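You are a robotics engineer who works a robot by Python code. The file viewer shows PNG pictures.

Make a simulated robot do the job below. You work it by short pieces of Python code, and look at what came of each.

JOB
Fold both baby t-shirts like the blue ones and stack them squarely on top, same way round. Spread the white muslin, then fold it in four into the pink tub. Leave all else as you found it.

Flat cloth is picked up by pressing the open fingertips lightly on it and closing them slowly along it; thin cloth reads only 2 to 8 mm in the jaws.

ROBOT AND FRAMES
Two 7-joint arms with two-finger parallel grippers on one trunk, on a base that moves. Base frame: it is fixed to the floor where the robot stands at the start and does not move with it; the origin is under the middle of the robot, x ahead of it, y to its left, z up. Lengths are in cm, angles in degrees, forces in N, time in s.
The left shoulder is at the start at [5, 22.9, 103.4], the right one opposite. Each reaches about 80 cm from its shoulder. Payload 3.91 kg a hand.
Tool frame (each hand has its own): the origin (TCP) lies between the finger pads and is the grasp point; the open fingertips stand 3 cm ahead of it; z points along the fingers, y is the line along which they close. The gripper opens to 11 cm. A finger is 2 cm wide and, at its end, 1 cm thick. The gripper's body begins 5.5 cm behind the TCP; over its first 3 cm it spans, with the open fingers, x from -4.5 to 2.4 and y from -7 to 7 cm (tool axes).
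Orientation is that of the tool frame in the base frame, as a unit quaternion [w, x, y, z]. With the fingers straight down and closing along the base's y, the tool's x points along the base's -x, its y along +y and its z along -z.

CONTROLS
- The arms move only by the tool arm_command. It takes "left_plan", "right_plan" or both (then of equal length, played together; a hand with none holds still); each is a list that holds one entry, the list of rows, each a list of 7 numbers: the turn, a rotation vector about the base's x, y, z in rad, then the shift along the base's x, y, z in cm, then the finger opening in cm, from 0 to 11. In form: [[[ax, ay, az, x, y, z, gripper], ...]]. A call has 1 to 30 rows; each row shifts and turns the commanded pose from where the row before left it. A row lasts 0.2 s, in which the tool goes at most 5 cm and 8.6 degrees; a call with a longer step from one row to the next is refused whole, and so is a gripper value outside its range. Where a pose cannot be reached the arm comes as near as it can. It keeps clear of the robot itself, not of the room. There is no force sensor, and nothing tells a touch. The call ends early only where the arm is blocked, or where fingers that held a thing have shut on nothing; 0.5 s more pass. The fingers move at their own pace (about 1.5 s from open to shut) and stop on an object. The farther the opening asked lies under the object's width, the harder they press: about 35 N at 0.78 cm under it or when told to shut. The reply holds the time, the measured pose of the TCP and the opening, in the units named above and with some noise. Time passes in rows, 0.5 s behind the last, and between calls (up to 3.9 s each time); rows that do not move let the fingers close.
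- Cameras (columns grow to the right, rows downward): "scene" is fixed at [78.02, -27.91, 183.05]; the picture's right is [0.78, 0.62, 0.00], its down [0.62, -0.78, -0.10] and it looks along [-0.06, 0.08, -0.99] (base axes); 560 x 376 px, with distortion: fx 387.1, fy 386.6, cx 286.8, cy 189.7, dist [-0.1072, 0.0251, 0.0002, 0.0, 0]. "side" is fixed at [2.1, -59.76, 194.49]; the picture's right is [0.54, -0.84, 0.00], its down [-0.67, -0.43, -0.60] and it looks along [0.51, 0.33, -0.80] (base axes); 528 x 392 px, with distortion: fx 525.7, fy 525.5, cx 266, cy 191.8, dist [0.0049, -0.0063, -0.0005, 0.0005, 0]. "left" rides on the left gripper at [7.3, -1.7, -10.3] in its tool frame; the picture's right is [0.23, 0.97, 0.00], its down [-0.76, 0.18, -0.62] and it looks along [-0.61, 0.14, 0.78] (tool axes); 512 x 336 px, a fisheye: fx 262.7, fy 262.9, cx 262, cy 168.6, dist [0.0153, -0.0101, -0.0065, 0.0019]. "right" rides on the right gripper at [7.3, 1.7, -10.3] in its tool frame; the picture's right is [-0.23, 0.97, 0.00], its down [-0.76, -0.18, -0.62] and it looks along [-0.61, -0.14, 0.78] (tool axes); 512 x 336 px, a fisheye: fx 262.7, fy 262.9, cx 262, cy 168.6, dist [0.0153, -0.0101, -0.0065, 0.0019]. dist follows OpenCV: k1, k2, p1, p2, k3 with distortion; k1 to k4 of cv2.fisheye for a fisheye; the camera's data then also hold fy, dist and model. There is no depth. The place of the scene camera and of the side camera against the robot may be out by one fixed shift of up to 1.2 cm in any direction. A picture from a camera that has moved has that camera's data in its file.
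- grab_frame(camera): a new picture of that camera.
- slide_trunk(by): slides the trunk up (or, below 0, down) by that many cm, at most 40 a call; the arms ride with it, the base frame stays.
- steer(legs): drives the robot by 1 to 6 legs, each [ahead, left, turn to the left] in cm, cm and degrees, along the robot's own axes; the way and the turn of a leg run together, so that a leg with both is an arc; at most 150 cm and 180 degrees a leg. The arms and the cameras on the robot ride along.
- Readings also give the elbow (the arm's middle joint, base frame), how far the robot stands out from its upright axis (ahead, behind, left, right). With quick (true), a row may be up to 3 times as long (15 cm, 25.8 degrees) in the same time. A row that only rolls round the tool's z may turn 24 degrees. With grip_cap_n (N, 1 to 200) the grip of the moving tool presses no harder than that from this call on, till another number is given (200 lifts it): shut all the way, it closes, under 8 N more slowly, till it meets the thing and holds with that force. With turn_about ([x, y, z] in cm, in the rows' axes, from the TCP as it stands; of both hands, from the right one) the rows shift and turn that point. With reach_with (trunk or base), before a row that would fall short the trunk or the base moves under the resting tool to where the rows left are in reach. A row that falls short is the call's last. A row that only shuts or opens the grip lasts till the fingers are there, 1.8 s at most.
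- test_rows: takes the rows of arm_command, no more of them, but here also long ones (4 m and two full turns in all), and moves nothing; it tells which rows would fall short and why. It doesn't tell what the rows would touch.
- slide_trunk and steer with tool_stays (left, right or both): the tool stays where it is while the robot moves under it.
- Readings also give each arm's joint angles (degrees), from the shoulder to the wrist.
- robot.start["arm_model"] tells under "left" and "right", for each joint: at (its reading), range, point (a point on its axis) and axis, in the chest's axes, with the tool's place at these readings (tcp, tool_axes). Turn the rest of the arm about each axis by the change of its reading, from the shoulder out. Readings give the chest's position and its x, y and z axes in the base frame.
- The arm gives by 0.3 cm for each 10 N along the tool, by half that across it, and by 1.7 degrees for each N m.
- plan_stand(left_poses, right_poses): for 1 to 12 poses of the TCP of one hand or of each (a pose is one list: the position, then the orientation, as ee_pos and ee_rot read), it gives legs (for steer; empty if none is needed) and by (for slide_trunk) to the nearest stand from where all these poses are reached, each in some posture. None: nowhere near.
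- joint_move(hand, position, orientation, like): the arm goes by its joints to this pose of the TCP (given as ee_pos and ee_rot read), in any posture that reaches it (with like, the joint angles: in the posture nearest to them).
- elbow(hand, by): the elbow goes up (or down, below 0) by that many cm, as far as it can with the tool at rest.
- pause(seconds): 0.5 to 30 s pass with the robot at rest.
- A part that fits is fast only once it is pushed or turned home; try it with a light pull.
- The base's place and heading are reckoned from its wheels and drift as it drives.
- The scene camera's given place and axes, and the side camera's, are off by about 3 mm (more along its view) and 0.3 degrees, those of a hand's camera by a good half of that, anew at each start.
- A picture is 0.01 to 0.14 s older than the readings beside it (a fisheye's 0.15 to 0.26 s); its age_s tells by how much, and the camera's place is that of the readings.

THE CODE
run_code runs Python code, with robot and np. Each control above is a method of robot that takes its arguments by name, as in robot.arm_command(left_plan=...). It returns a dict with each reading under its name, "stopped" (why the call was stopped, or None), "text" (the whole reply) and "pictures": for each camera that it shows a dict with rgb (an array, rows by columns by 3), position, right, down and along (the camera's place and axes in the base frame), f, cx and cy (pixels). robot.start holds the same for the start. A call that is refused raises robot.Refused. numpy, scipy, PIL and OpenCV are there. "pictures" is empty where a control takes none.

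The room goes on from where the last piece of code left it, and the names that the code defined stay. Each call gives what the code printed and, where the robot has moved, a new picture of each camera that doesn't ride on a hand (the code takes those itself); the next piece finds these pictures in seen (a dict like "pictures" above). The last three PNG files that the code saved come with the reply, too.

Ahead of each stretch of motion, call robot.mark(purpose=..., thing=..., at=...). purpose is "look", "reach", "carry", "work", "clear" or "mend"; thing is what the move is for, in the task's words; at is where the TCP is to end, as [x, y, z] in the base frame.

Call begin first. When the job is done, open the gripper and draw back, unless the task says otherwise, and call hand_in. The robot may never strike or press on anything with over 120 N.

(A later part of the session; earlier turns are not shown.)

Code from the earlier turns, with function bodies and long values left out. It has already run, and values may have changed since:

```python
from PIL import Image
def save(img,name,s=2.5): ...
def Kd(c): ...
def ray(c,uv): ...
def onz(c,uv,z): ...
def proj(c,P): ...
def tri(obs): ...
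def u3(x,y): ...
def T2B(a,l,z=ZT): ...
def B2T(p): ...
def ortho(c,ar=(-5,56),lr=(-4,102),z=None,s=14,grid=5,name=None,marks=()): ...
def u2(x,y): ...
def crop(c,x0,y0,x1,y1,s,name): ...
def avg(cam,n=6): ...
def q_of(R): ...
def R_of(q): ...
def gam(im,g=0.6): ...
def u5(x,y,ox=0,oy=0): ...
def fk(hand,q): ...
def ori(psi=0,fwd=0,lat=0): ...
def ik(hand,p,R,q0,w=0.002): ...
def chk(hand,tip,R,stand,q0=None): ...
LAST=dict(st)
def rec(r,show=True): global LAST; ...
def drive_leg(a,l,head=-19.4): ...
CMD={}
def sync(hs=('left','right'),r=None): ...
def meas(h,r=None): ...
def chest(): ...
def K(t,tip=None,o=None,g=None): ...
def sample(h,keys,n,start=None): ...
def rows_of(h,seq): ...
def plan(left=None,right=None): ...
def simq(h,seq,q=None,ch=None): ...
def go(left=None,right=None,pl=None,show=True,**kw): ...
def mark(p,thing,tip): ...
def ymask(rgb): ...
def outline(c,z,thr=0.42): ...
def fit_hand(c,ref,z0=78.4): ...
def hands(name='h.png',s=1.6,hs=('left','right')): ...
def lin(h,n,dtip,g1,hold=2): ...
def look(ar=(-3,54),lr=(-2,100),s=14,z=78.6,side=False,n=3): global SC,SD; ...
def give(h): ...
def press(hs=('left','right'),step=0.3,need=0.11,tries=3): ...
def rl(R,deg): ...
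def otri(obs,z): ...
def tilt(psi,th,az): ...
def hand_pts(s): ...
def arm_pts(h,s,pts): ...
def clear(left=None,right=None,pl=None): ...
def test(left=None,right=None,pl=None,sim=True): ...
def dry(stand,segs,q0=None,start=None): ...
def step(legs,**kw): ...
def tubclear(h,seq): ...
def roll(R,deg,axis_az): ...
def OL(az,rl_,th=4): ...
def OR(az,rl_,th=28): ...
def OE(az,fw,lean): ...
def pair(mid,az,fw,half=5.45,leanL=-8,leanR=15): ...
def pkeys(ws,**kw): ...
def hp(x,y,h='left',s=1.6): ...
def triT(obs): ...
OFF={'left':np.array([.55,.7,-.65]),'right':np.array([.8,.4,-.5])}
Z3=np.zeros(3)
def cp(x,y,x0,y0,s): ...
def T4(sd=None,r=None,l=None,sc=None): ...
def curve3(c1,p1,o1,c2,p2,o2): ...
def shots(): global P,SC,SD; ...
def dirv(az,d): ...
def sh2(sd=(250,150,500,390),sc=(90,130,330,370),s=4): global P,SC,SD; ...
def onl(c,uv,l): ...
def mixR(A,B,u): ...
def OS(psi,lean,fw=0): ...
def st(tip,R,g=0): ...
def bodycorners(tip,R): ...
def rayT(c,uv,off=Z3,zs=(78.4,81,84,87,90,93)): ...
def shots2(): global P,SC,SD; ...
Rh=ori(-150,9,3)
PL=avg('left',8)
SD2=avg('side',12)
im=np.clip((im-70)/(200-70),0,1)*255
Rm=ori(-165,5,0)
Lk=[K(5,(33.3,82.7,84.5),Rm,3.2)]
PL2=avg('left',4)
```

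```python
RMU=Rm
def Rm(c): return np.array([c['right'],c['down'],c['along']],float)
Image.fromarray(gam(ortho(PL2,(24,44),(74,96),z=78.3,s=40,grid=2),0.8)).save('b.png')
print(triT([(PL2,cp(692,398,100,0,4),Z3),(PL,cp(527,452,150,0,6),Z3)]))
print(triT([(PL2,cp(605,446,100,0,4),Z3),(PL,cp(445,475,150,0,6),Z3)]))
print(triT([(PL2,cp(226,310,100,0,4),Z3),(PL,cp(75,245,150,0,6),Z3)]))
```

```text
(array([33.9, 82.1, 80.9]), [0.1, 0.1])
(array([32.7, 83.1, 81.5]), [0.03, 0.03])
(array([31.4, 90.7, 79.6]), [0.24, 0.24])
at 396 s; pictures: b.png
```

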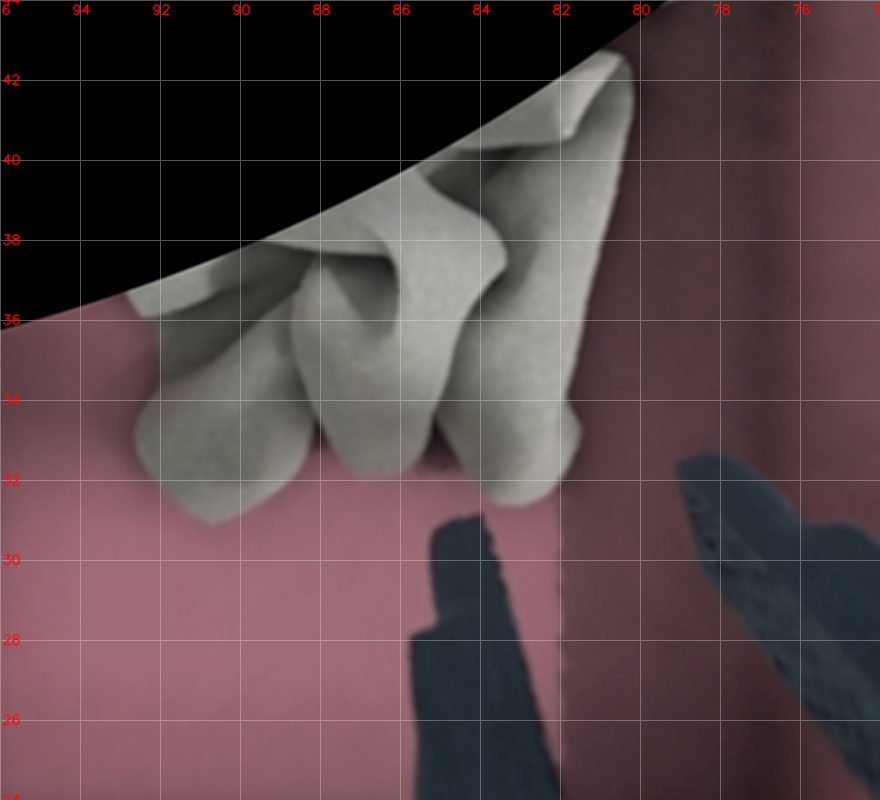

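```python
go([K(4,(33.1,82.0,78.4),RMU)],None)
press(('left',),step=0.25,need=0.09,tries=4)
PL2=avg('left',3); Image.fromarray(gam(crop(PL2,130,20,400,220,4,'a.png'),0.75)).save('a.png')
```

```text
t 397.3 stop None base [26.72, -12.1, -16.8] out [69.0, 30.0, 47.0, 51.0] chest z 111.5
  left tip [33.09 82.03 78.37] gap 3.18 q [84.3, 39.1, -103.7, 51.9, 96.5, -68.9, -155.0] elbow [  2.  85. 108.]
  right tip [27.72 31.09 93.55] gap 3.5 q [69.5, 46.4, -69.8, 120.5, -136.2, 78.9, -22.1] elbow [  3.  -0. 104.]
   left meas-cmd [-0.01  0.03 -0.03] ang 0.2
{'left': (0.2, array([33.09, 82.04, 78.1 ]))}
at 398 s; pictures: scene, side, a.png
```

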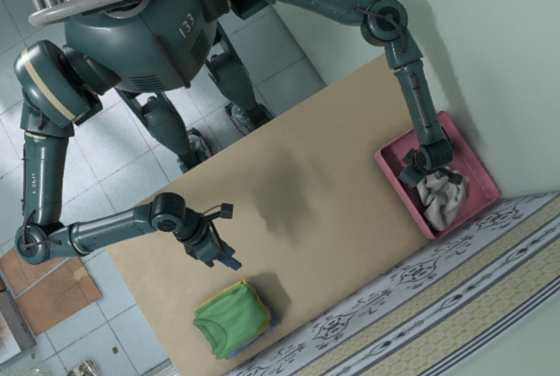

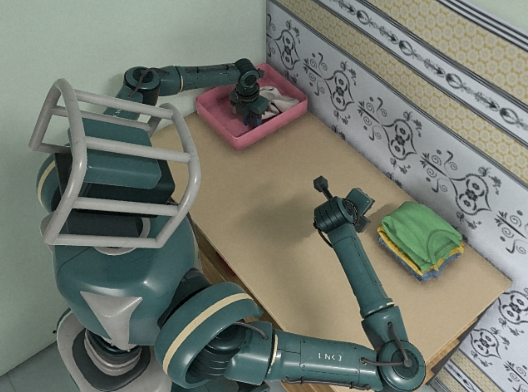

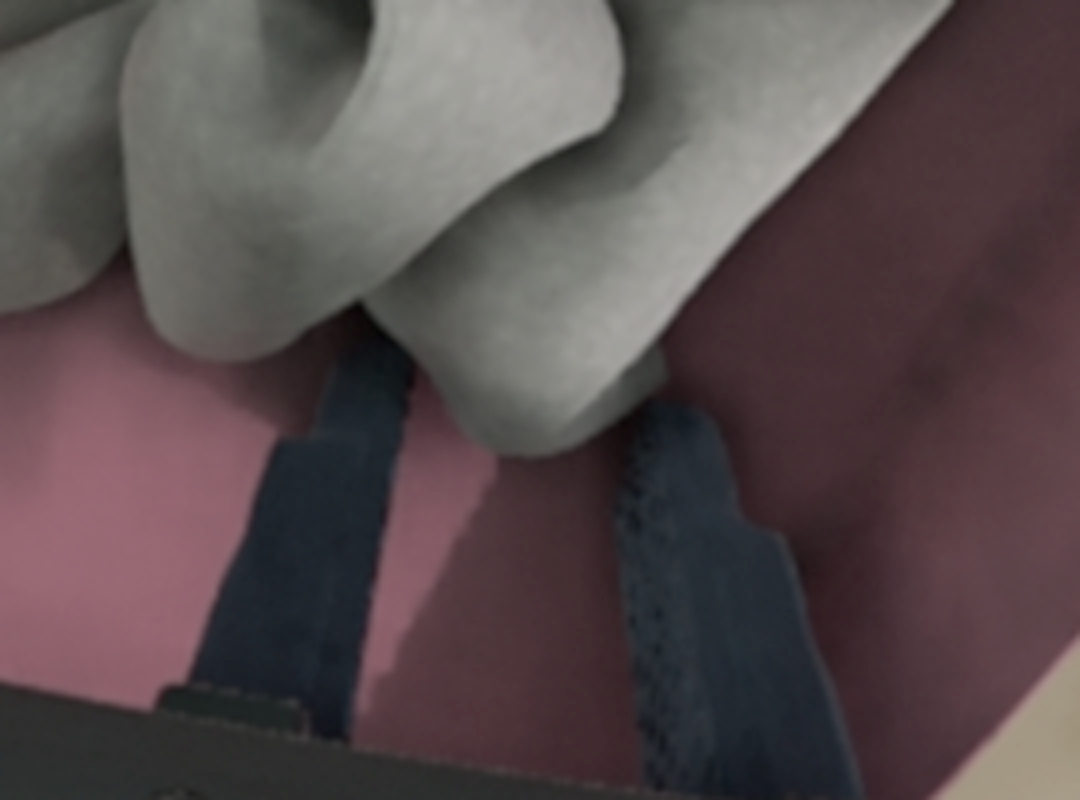

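```python
go([K(3,(34.5,82.2,78.2),RMU,3.2),K(8,(34.6,82.0,78.15),RMU,0),K(10,(34.6,82.0,78.15),RMU,0)],None)
PL2=avg('left',2); Image.fromarray(gam(crop(PL2,130,20,400,220,4,'a.png'),0.75)).save('a.png')
```

```text
t 401.7 stop None base [26.72, -12.1, -16.8] out [70.0, 30.0, 45.0, 51.0] chest z 111.5
  left tip [34.6  82.08 78.17] gap 0.6 q [82.9, 34.8, -102.3, 43.8, 97.4, -69.9, -159.0] elbow [  4.  83. 108.]
  right tip [27.71 31.09 93.56] gap 3.5 q [69.5, 46.4, -69.8, 120.5, -136.2, 78.9, -22.1] elbow [  3.  -0. 104.]
   left meas-cmd [0.   0.08 0.02] ang 0.3
at 402 s; pictures: scene, side, a.png
```

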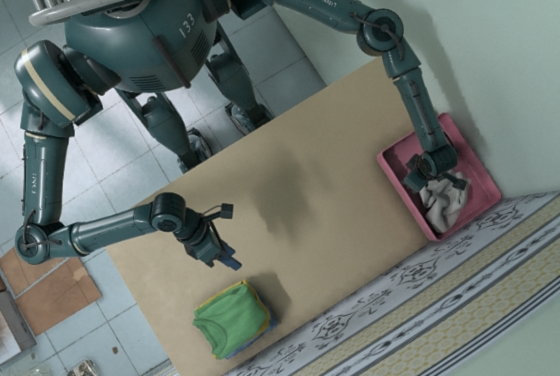

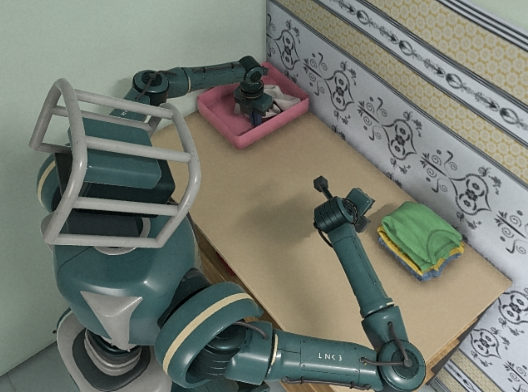

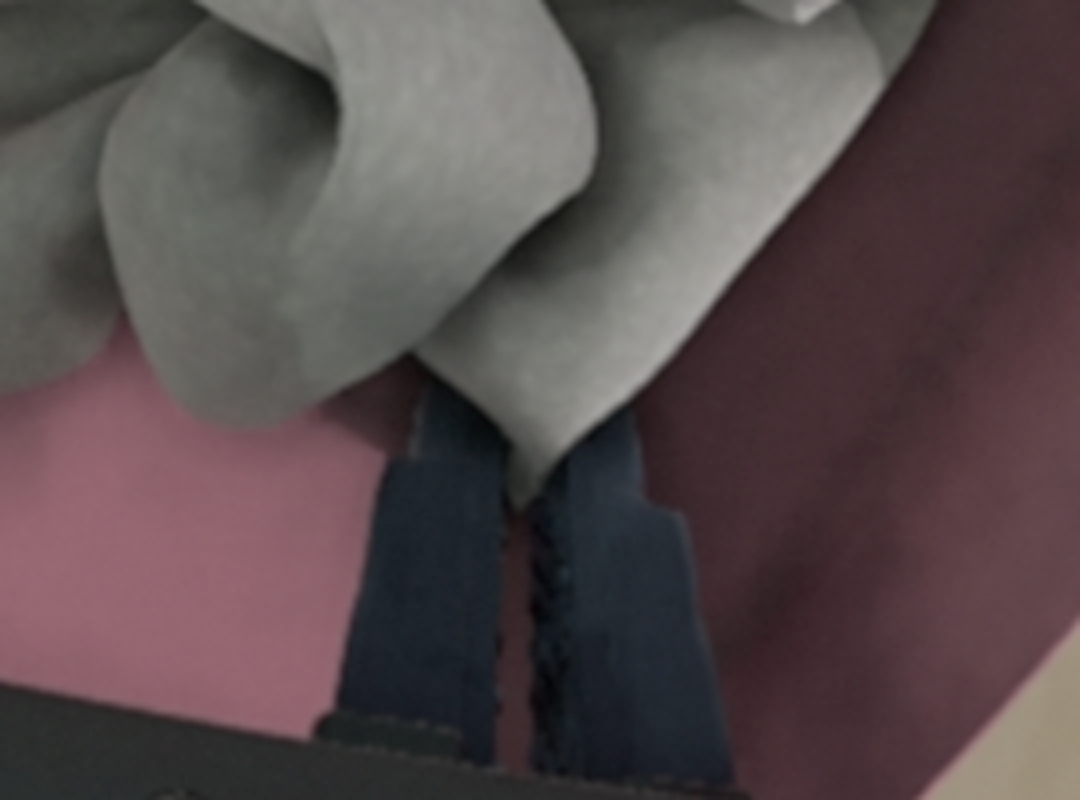

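```python
mark('carry','white muslin',(30,62,125))
go([K(2,(34.6,82.3,80.5),RMU),K(5,(34.6,83.5,90),ori(-160,8,0))],None)
PL2=avg('left',2); Image.fromarray(gam(crop(PL2,100,0,420,230,3.5,'a.png'),0.75)).save('a.png')
SD=avg('side',4); crop(SD,190,30,315,155,8,'c.png')
```

```text
t 403.2 stop None base [26.72, -12.1, -16.8] out [69.0, 30.0, 48.0, 50.0] chest z 111.44
  left tip [34.55 83.59 90.04] gap 0.6 q [96.8, 41.5, -104.0, 53.7, 98.5, -77.8, -151.4] elbow [  2.  86. 114.]
  right tip [27.7  31.11 93.54] gap 3.5 q [69.5, 46.4, -69.8, 120.5, -136.1, 78.9, -22.1] elbow [  3.  -0. 104.]
   left meas-cmd [-0.05  0.09  0.04] ang 0.3
at 403 s; pictures: scene, side, a.png, c.png
```

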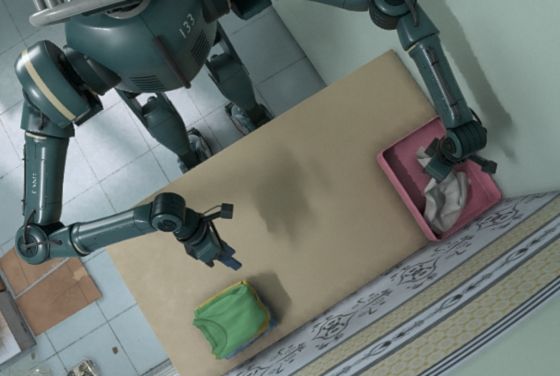

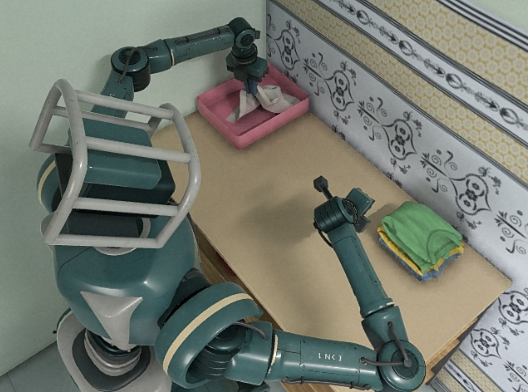

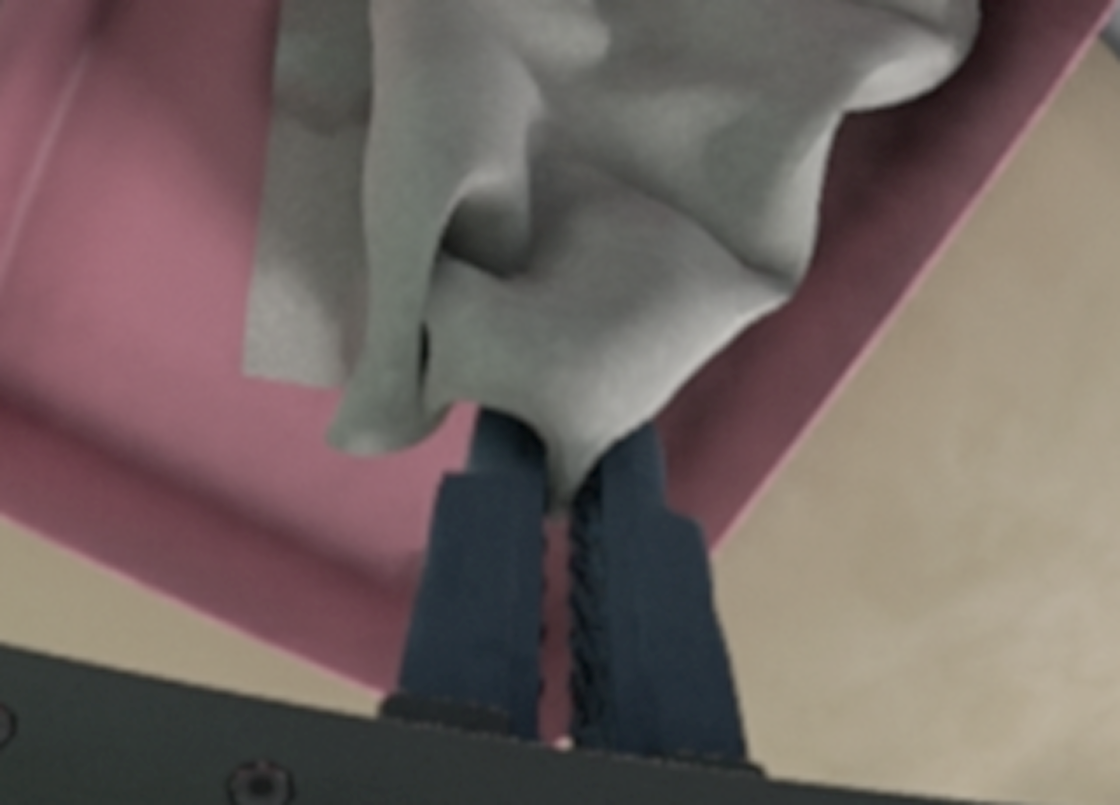

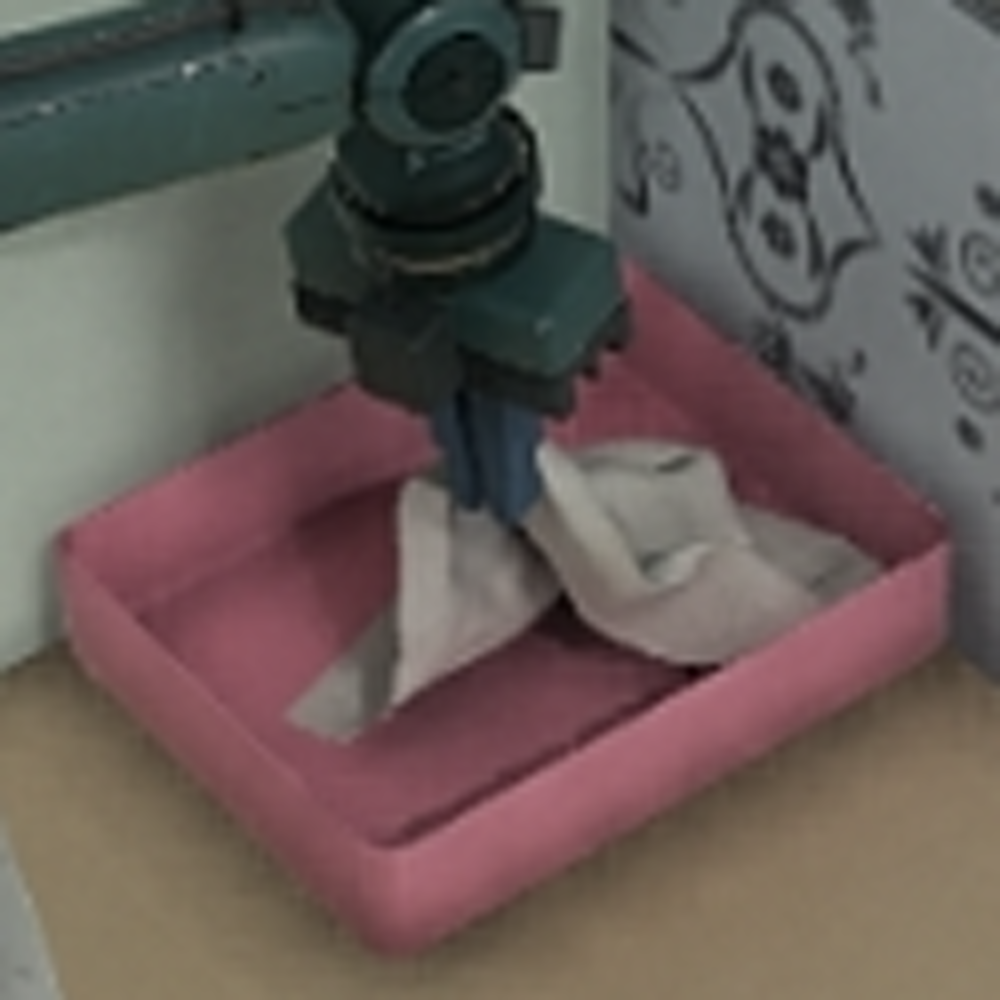

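```python
Lk=[K(6,(37,83,108),ori(-140,22,3)),K(11,(36,77,122),ori(-120,40,3)),K(15,(32,66,126),ori(-105,48,0))]
test(Lk,None)
```

```text
left rows 15 max step 3.62 max turn 5.4
  ik err 0.0 end q [131.  40. -95.  85.  87. -79. -61.] elbow l range 85 86 end elbow [ -4.  85. 128.]
every row is in reach
clear: arms 31.9 (row 14), left wall 5.8, back wall 10.3, lowest body z 95.3
at 403 s; pictures: scene, side
```

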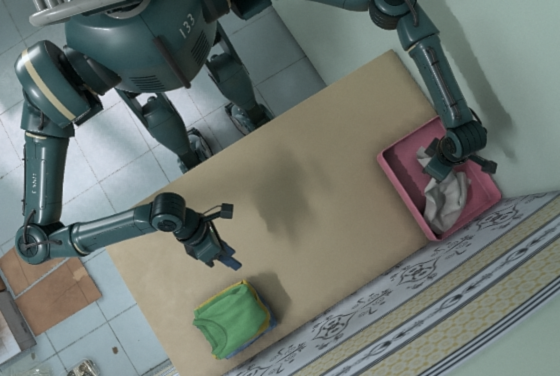

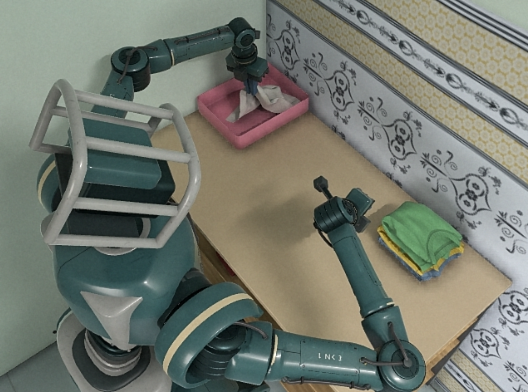

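```python
go(Lk,None)
SC=avg('scene',4); SD=avg('side',4); P=hands('h.png')
crop(SD,180,0,400,220,5,'c.png'); crop(SC,300,100,520,290,5,'b.png')
```

```text
t 406.9 stop None base [26.72, -12.1, -16.8] out [59.0, 30.0, 48.0, 51.0] chest z 111.46
  left tip [ 31.96  66.01 125.96] gap 0.23 q [131.7, 40.1, -95.5, 85.7, 87.3, -78.6, -61.0] elbow [ -4.  85. 128.]
  right tip [27.71 31.09 93.56] gap 3.5 q [69.5, 46.4, -69.8, 120.5, -136.1, 78.9, -22.2] elbow [  3.  -0. 104.]
   left meas-cmd [-0.04  0.01 -0.04] ang 0.3
at 407 s; pictures: scene, side, h.png, c.png, b.png
```

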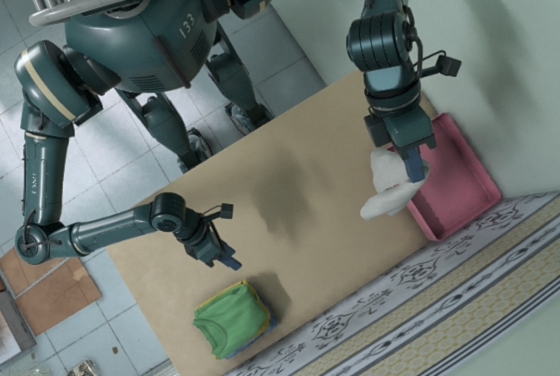

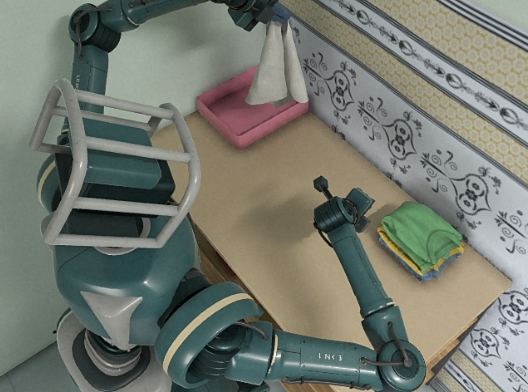

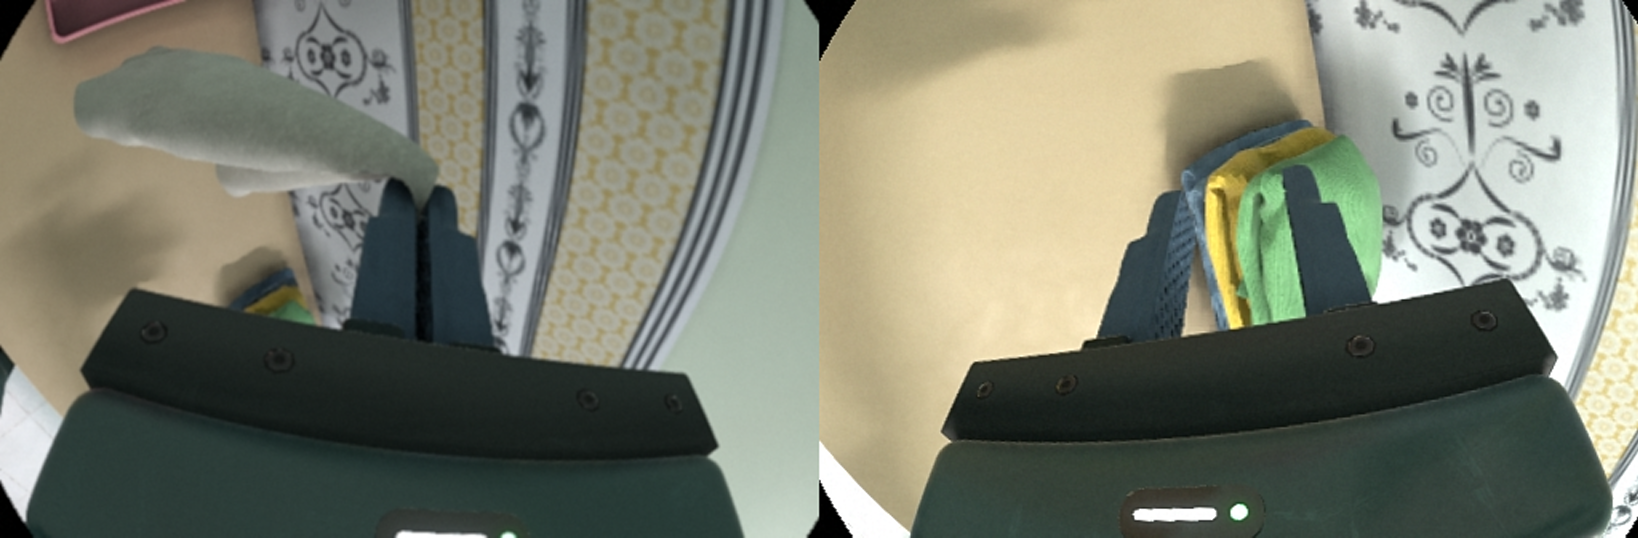

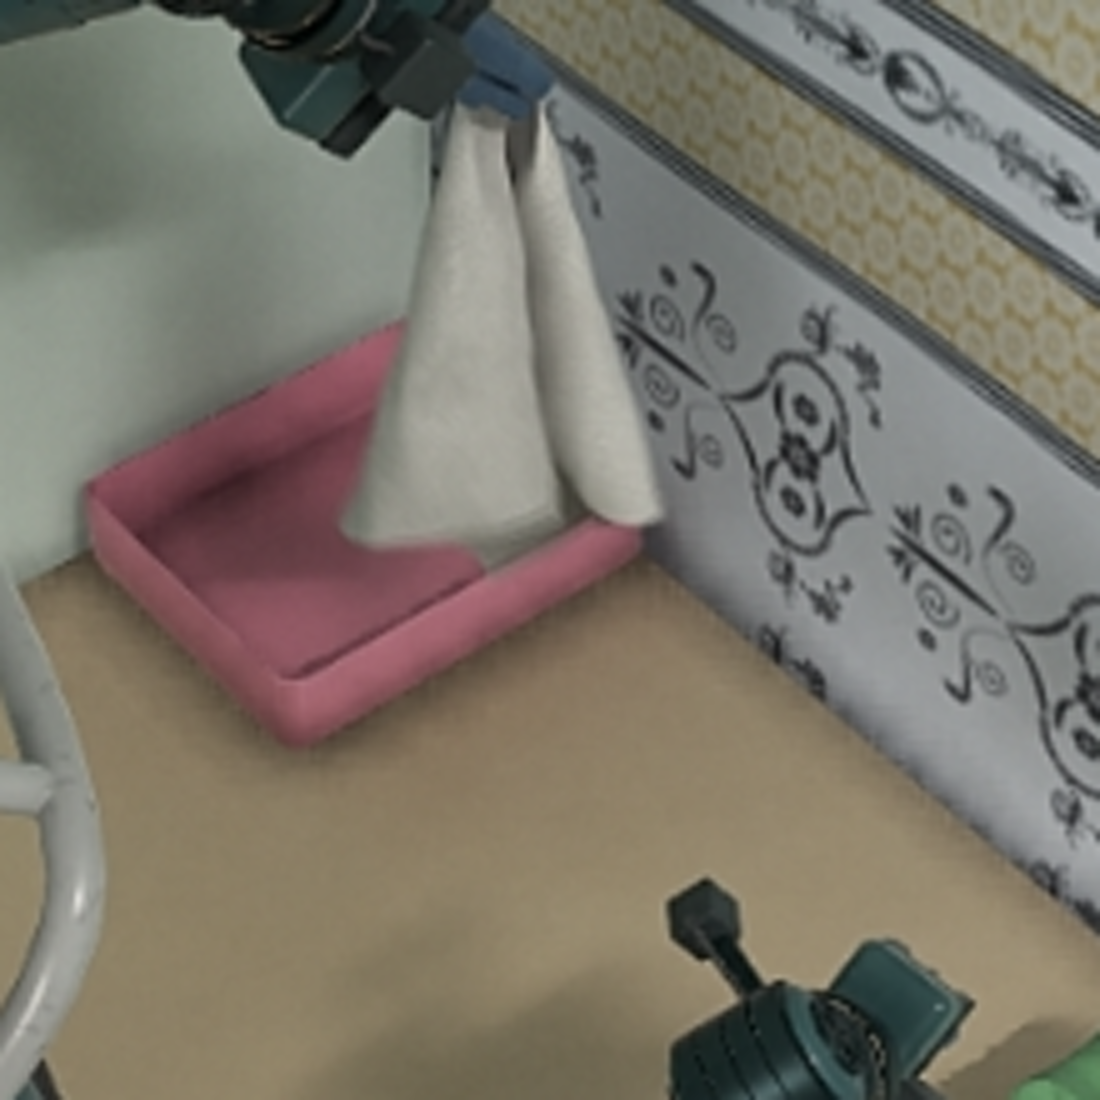

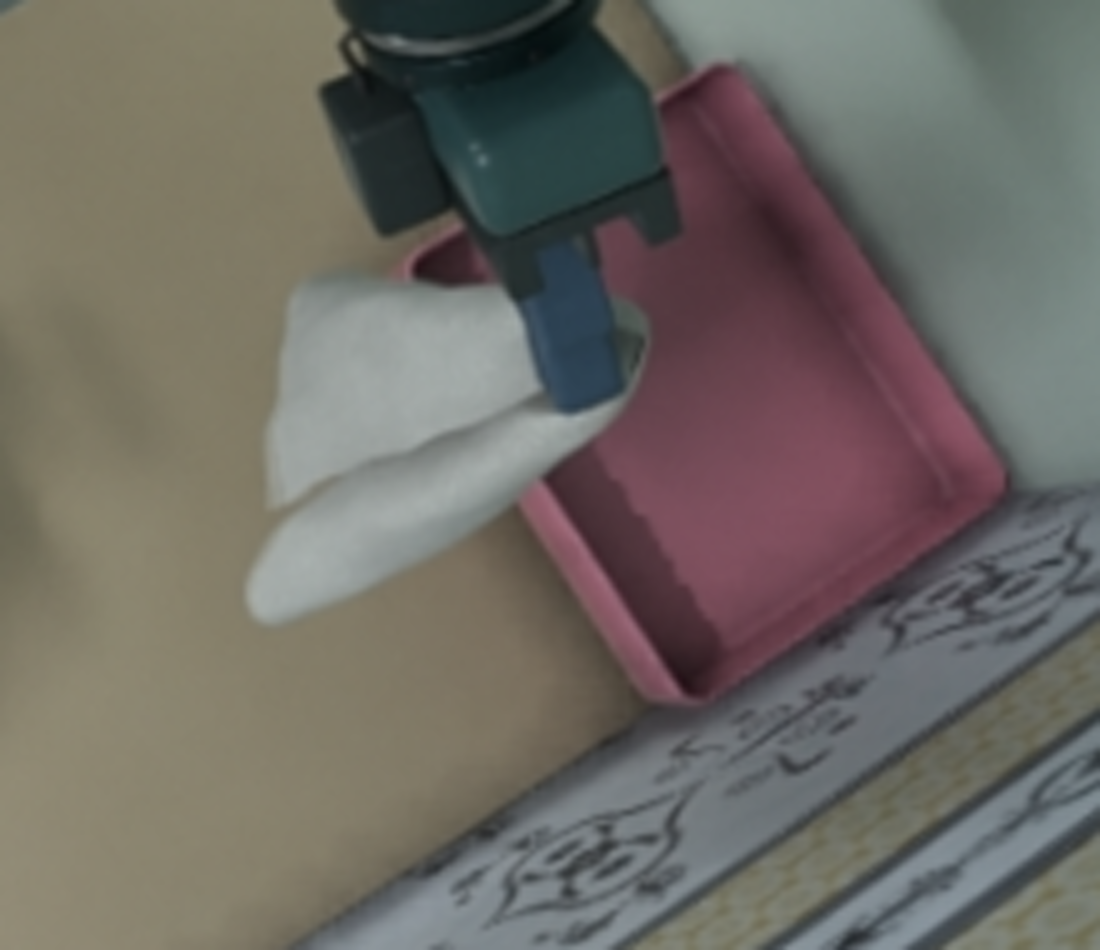

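```python
SC=avg('scene',8); SD=avg('side',8); PL=avg('left',4)
def enh(im,lo=60,hi=210): return (np.clip((np.asarray(im,float)-lo)/(hi-lo),0,1)*255).astype(np.uint8)
Image.fromarray(enh(crop(SD,235,10,325,125,9,'c.png'),40,200)).save('c.png')
Image.fromarray(enh(crop(SC,345,140,440,235,10,'b.png'),40,200)).save('b.png')
Image.fromarray(enh(crop(PL,30,10,310,170,4,'a.png'),30,190)).save('a.png')
print(robot.grab_frame(camera='left').get('left_gripper'), LAST.keys())
```

```text
None dict_keys(['stopped', 'text', 'clock', 'left_ee_pos', 'left_ee_rot', 'left_finger_gap', 'left_joint angles', 'left_elbow', 'right_ee_pos', 'right_ee_rot', 'right_finger_gap', 'right_joint angles', 'right_elbow', "left joints allow a turn about the tool's z of", 'trunk travel left (down, up)', 'robot x, y, heading', 'stands out', 'chest position', 'chest axes', 'pictures'])
at 412 s; pictures: c.png, b.png, a.png
```

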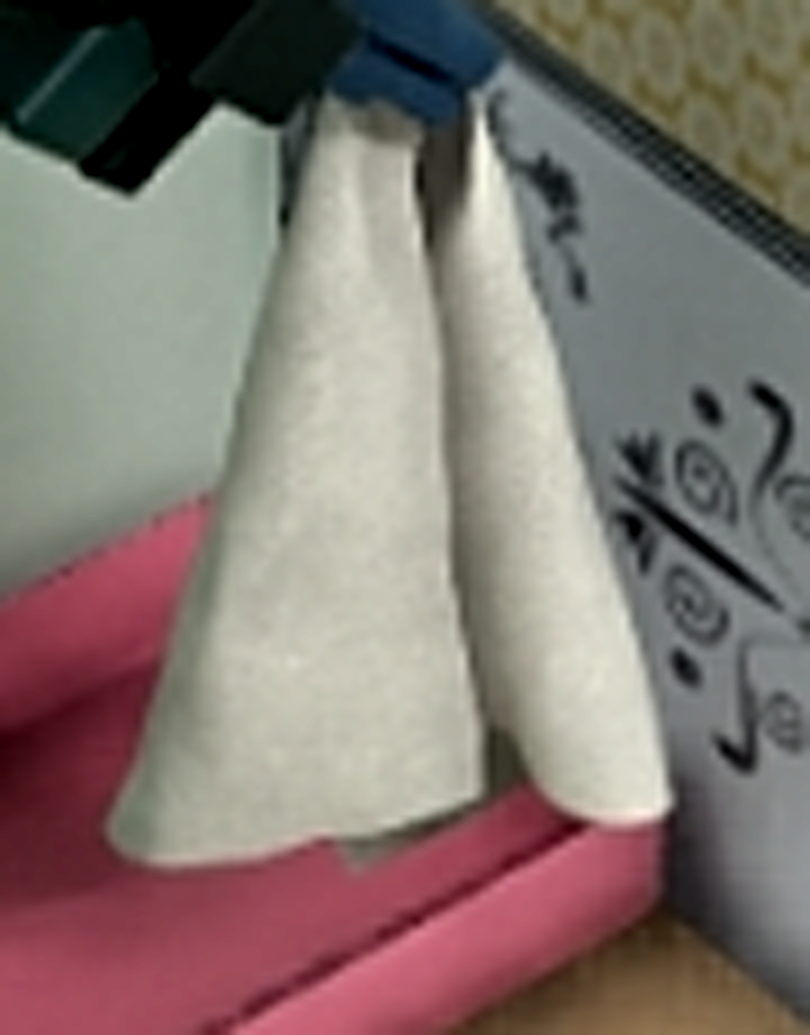

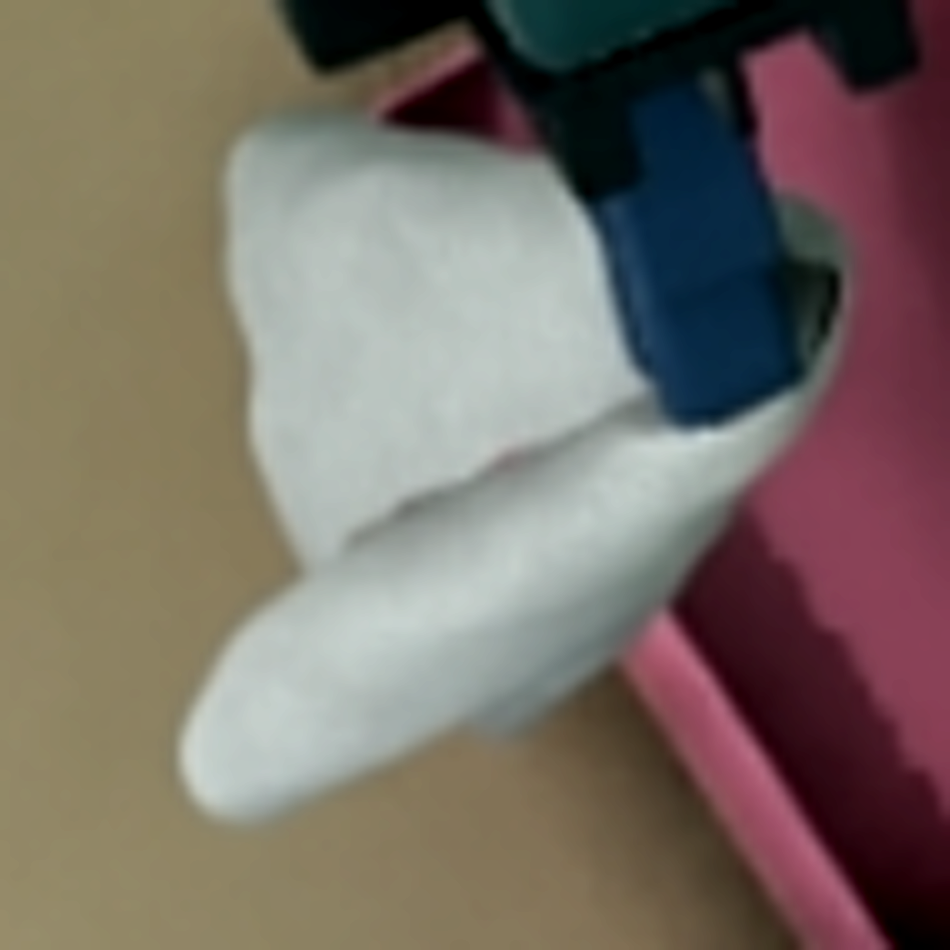

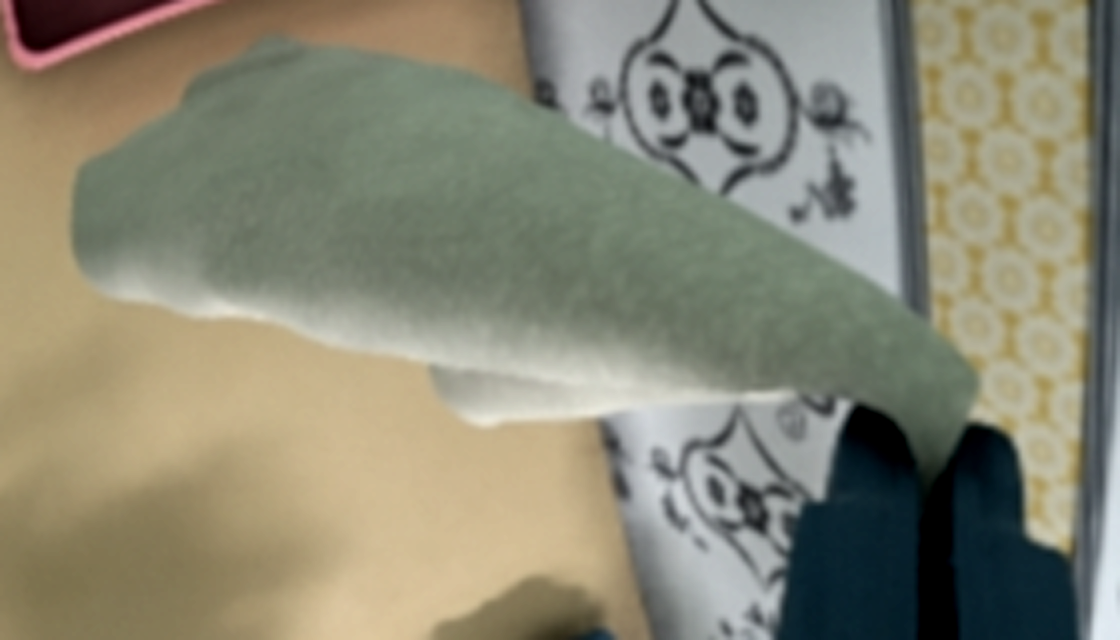

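```python
tipF=meas('left')[0]-OFF['left']; print(tipF)
for nm,u,v in (('tail',(360,865),(510,735)),('lobe1 right',(485,795),(305,570)),('lobe1 left',(110,830),(235,140)),('lobe2',(660,815),(200,800))):
    p,e=triT([(SD,cp(*u,235,10,9),Z3),(SC,cp(*v,345,140,10),Z3)]); print(nm,p,e,np.linalg.norm(p-tipF).round(1))
print('SD tail',rayT(SD,cp(360,865,235,10,9),zs=(85,88,91,94,97,100)))
print('L tail',rayT(PL,cp(275,38,30,10,4),OFF['left'],zs=(85,88,91,94,97,100)))
print('SC tail',rayT(SC,cp(510,735,345,140,10),zs=(85,88,91,94,97,100)))
```

```text
[ 31.41374672  65.30853426 126.6063944 ]
tail [36.3 70.3 92.7] [2.64, 2.64] 34.6
lobe1 right [ 31.8  63.7 103.6] [0.13, 0.13] 23.1
lobe1 left [ 22.9  68.  103.8] [0.68, 0.68] 24.5
lobe2 [ 34.4  59.1 104.6] [0.02, 0.02] 23.1
SD tail [[39.7, 78.7, 85.0], [37.7, 76.2, 88.0], [35.7, 73.8, 91.0], [33.7, 71.3, 94.0], [31.7, 68.9, 97.0], [29.7, 66.4, 100.0]]
L tail [[34.8, 72.5, 85.0], [34.1, 72.5, 88.0], [33.3, 72.5, 91.0], [32.5, 72.5, 94.0], [31.7, 72.6, 97.0], [30.9, 72.6, 100.0]]
SC tail [[39.0, 70.4, 85.0], [38.6, 69.6, 88.0], [38.3, 68.8, 91.0], [38.0, 68.0, 94.0], [37.6, 67.2, 97.0], [37.3, 66.5, 100.0]]
at 412 s; pictures: none, as the robot has not moved
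```

```python
Lk=[K(5,(36,62,112),ori(-105,46,0)),K(8,(31.5,57.5,104.5),ori(-105,43,0)),K(14,(21.5,48.3,92),ori(-105,36,0))]
Rk=[K(10,(30,27,97),OE(0,18,12),3.0),K(14,(30,27,97),OE(0,18,12),3.0)]
test(Lk,Rk)
c0,R0=chest(); dry((c0[0],c0[1],c0[2],2.6),[(Lk,Rk),([K(6,(14,42.5,80),ori(-105,32,0))],None)])
```

```text
left rows 14 max step 3.51 max turn 1.2
  ik err 0.0 end q [ 105.   22. -109.  118.   60.  -75.   -5.] elbow l range 77 85 end elbow [  6.  77. 119.]
right rows 14 max step 1.06 max turn 2.4
  ik err 0.0 end q [  78.   44.  -63.   97. -103.   89.  -40.] elbow l range -1 1 end elbow [  5.   1. 107.]
every row is in reach
clear: arms 12.7 (row 12), left wall 7.3, back wall 14.9, lowest body z 94.9
seg: arms 12.7(row 12) lwall 7.3 bwall 14.9 | left err 0.00 q [105, 22, -109, 118, 60, -76, -5] | right err 0.00 q [78, 43, -63, 97, -103, 89, -40]
seg: arms 13.5(row 0) lwall 16.0 bwall 17.8 | left err 0.00 q [90, 7, -116, 116, 48, -80, 13] | right err 0.00 q [78, 43, -63, 97, -103, 89, -40]
at 412 s; pictures: scene, side
```

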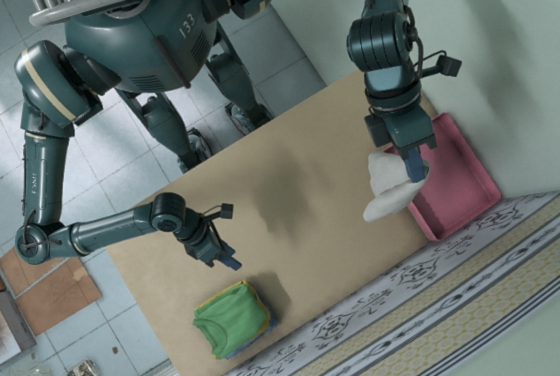

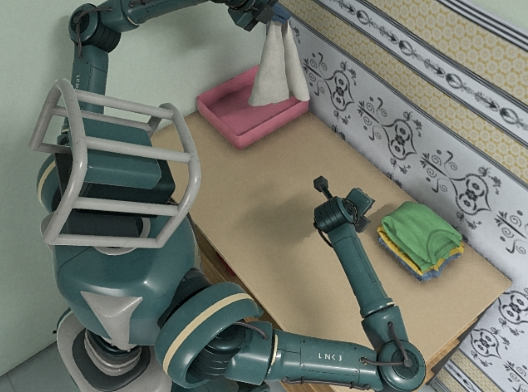

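```python
mark('work','white muslin: spread',(14,42.5,80))
go(Lk,Rk)
def shm(s=5):
    global SC,SD,P
    SC=avg('scene',4); SD=avg('side',4); P=hands('h.png')
    crop(SC,230,105,430,285,s,'b.png'); crop(SD,205,85,405,265,s,'c.png')
shm()
```

```text
t 415.7 stop None base [26.72, -12.1, -16.8] out [58.0, 30.0, 39.0, 50.0] chest z 111.4
  left tip [21.44 48.36 92.01] gap 0.23 q [105.6, 22.1, -108.5, 117.6, 60.2, -75.4, -4.8] elbow [  6.  77. 119.]
  right tip [29.99 27.12 97.09] gap 2.9 q [78.5, 43.4, -62.9, 96.9, -103.1, 89.4, -40.0] elbow [  5.   1. 108.]
   left meas-cmd [-0.06  0.06  0.01] ang 0.3
   right meas-cmd [-0.01  0.12  0.09] ang 0.1
at 416 s; pictures: scene, side, h.png, b.png, c.png
```

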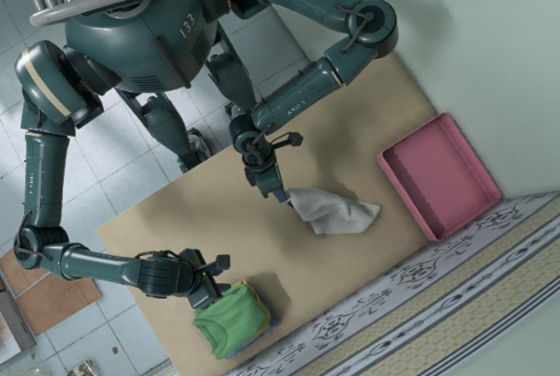

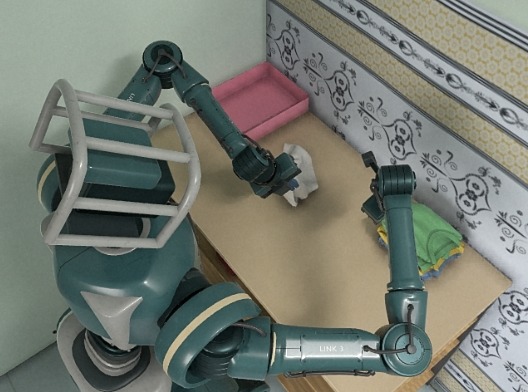

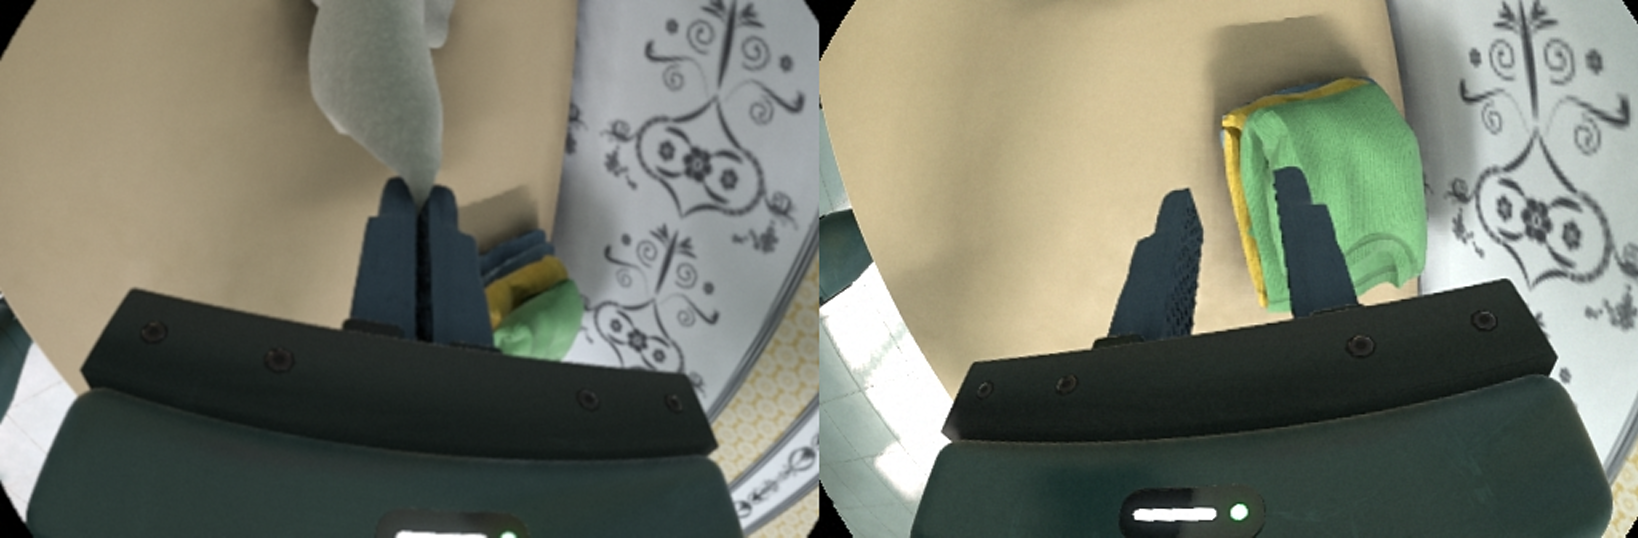

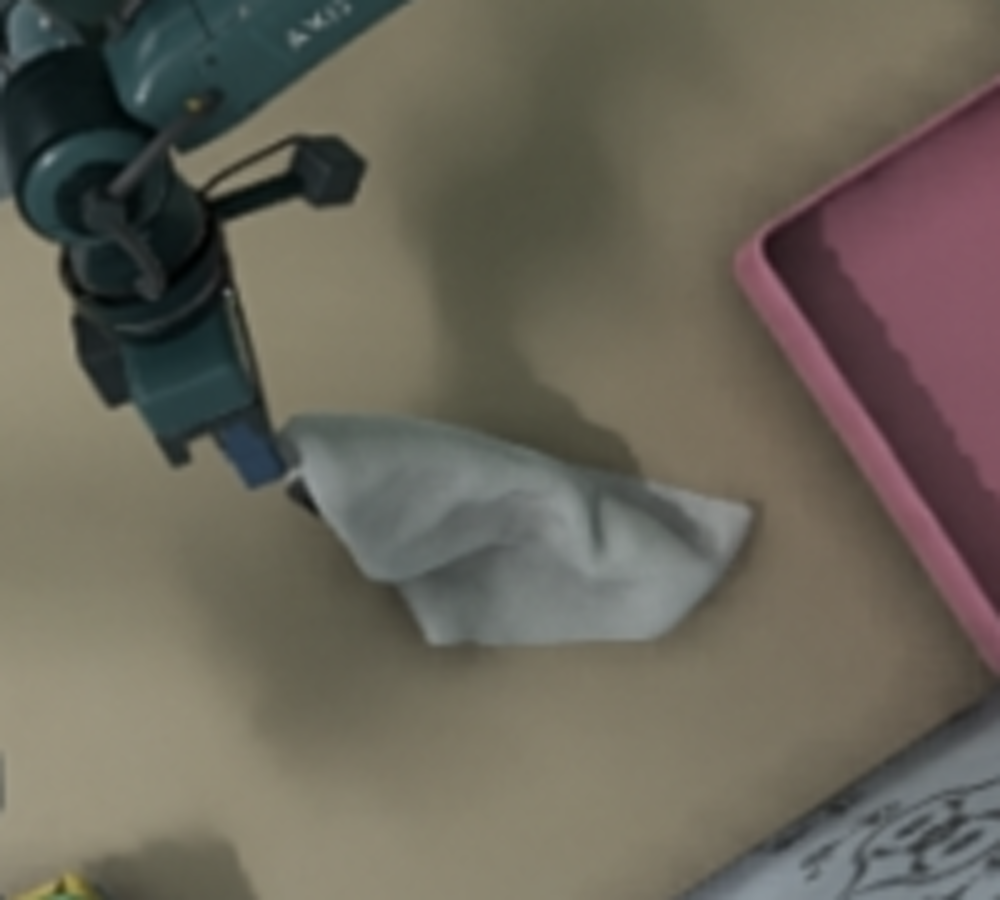

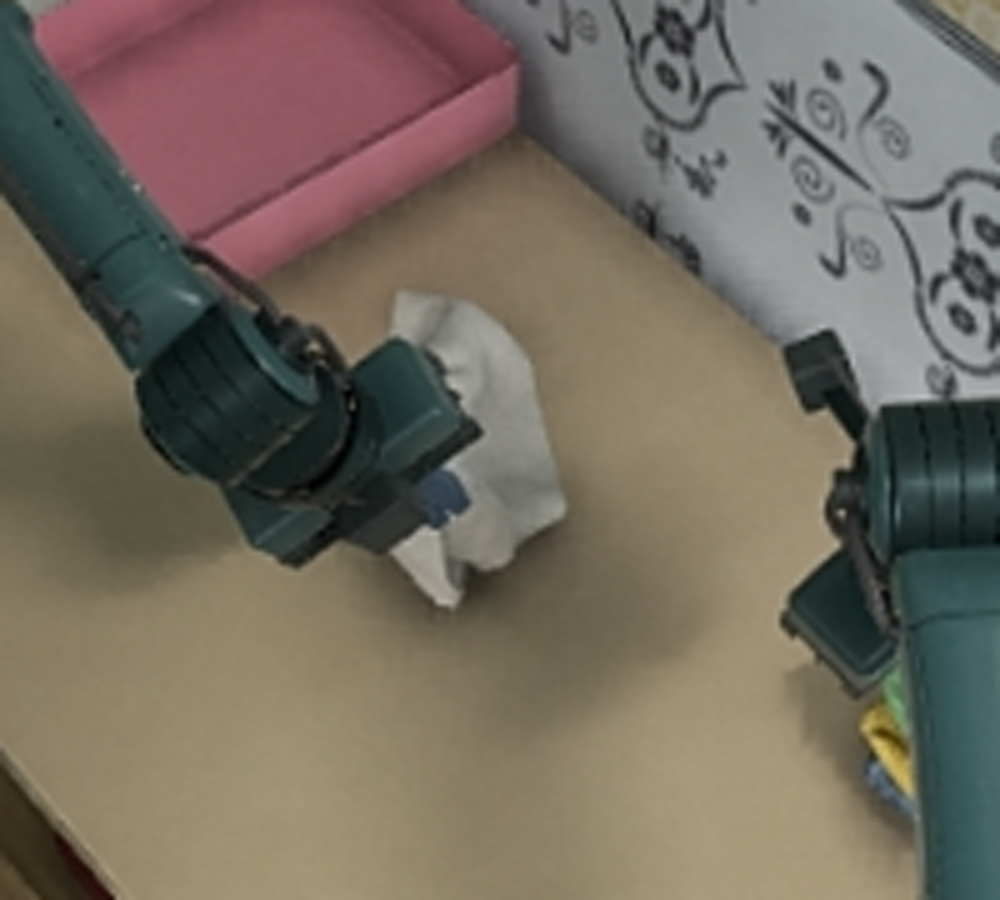

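```python
SC=avg('scene',10); SD=avg('side',10); PL=avg('left',4)
Image.fromarray(enh(ortho(SC,(14,44),(40,74),z=78.7,s=30),40,190)).save('a.png')
Image.fromarray(enh(ortho(SD,(14,44),(40,74),z=78.7,s=30),40,190)).save('b.png')
Image.fromarray(enh(crop(PL,160,0,320,150,6,'c.png'),30,190)).save('c.png')
```

```text
at 416 s; pictures: a.png, b.png, c.png
```

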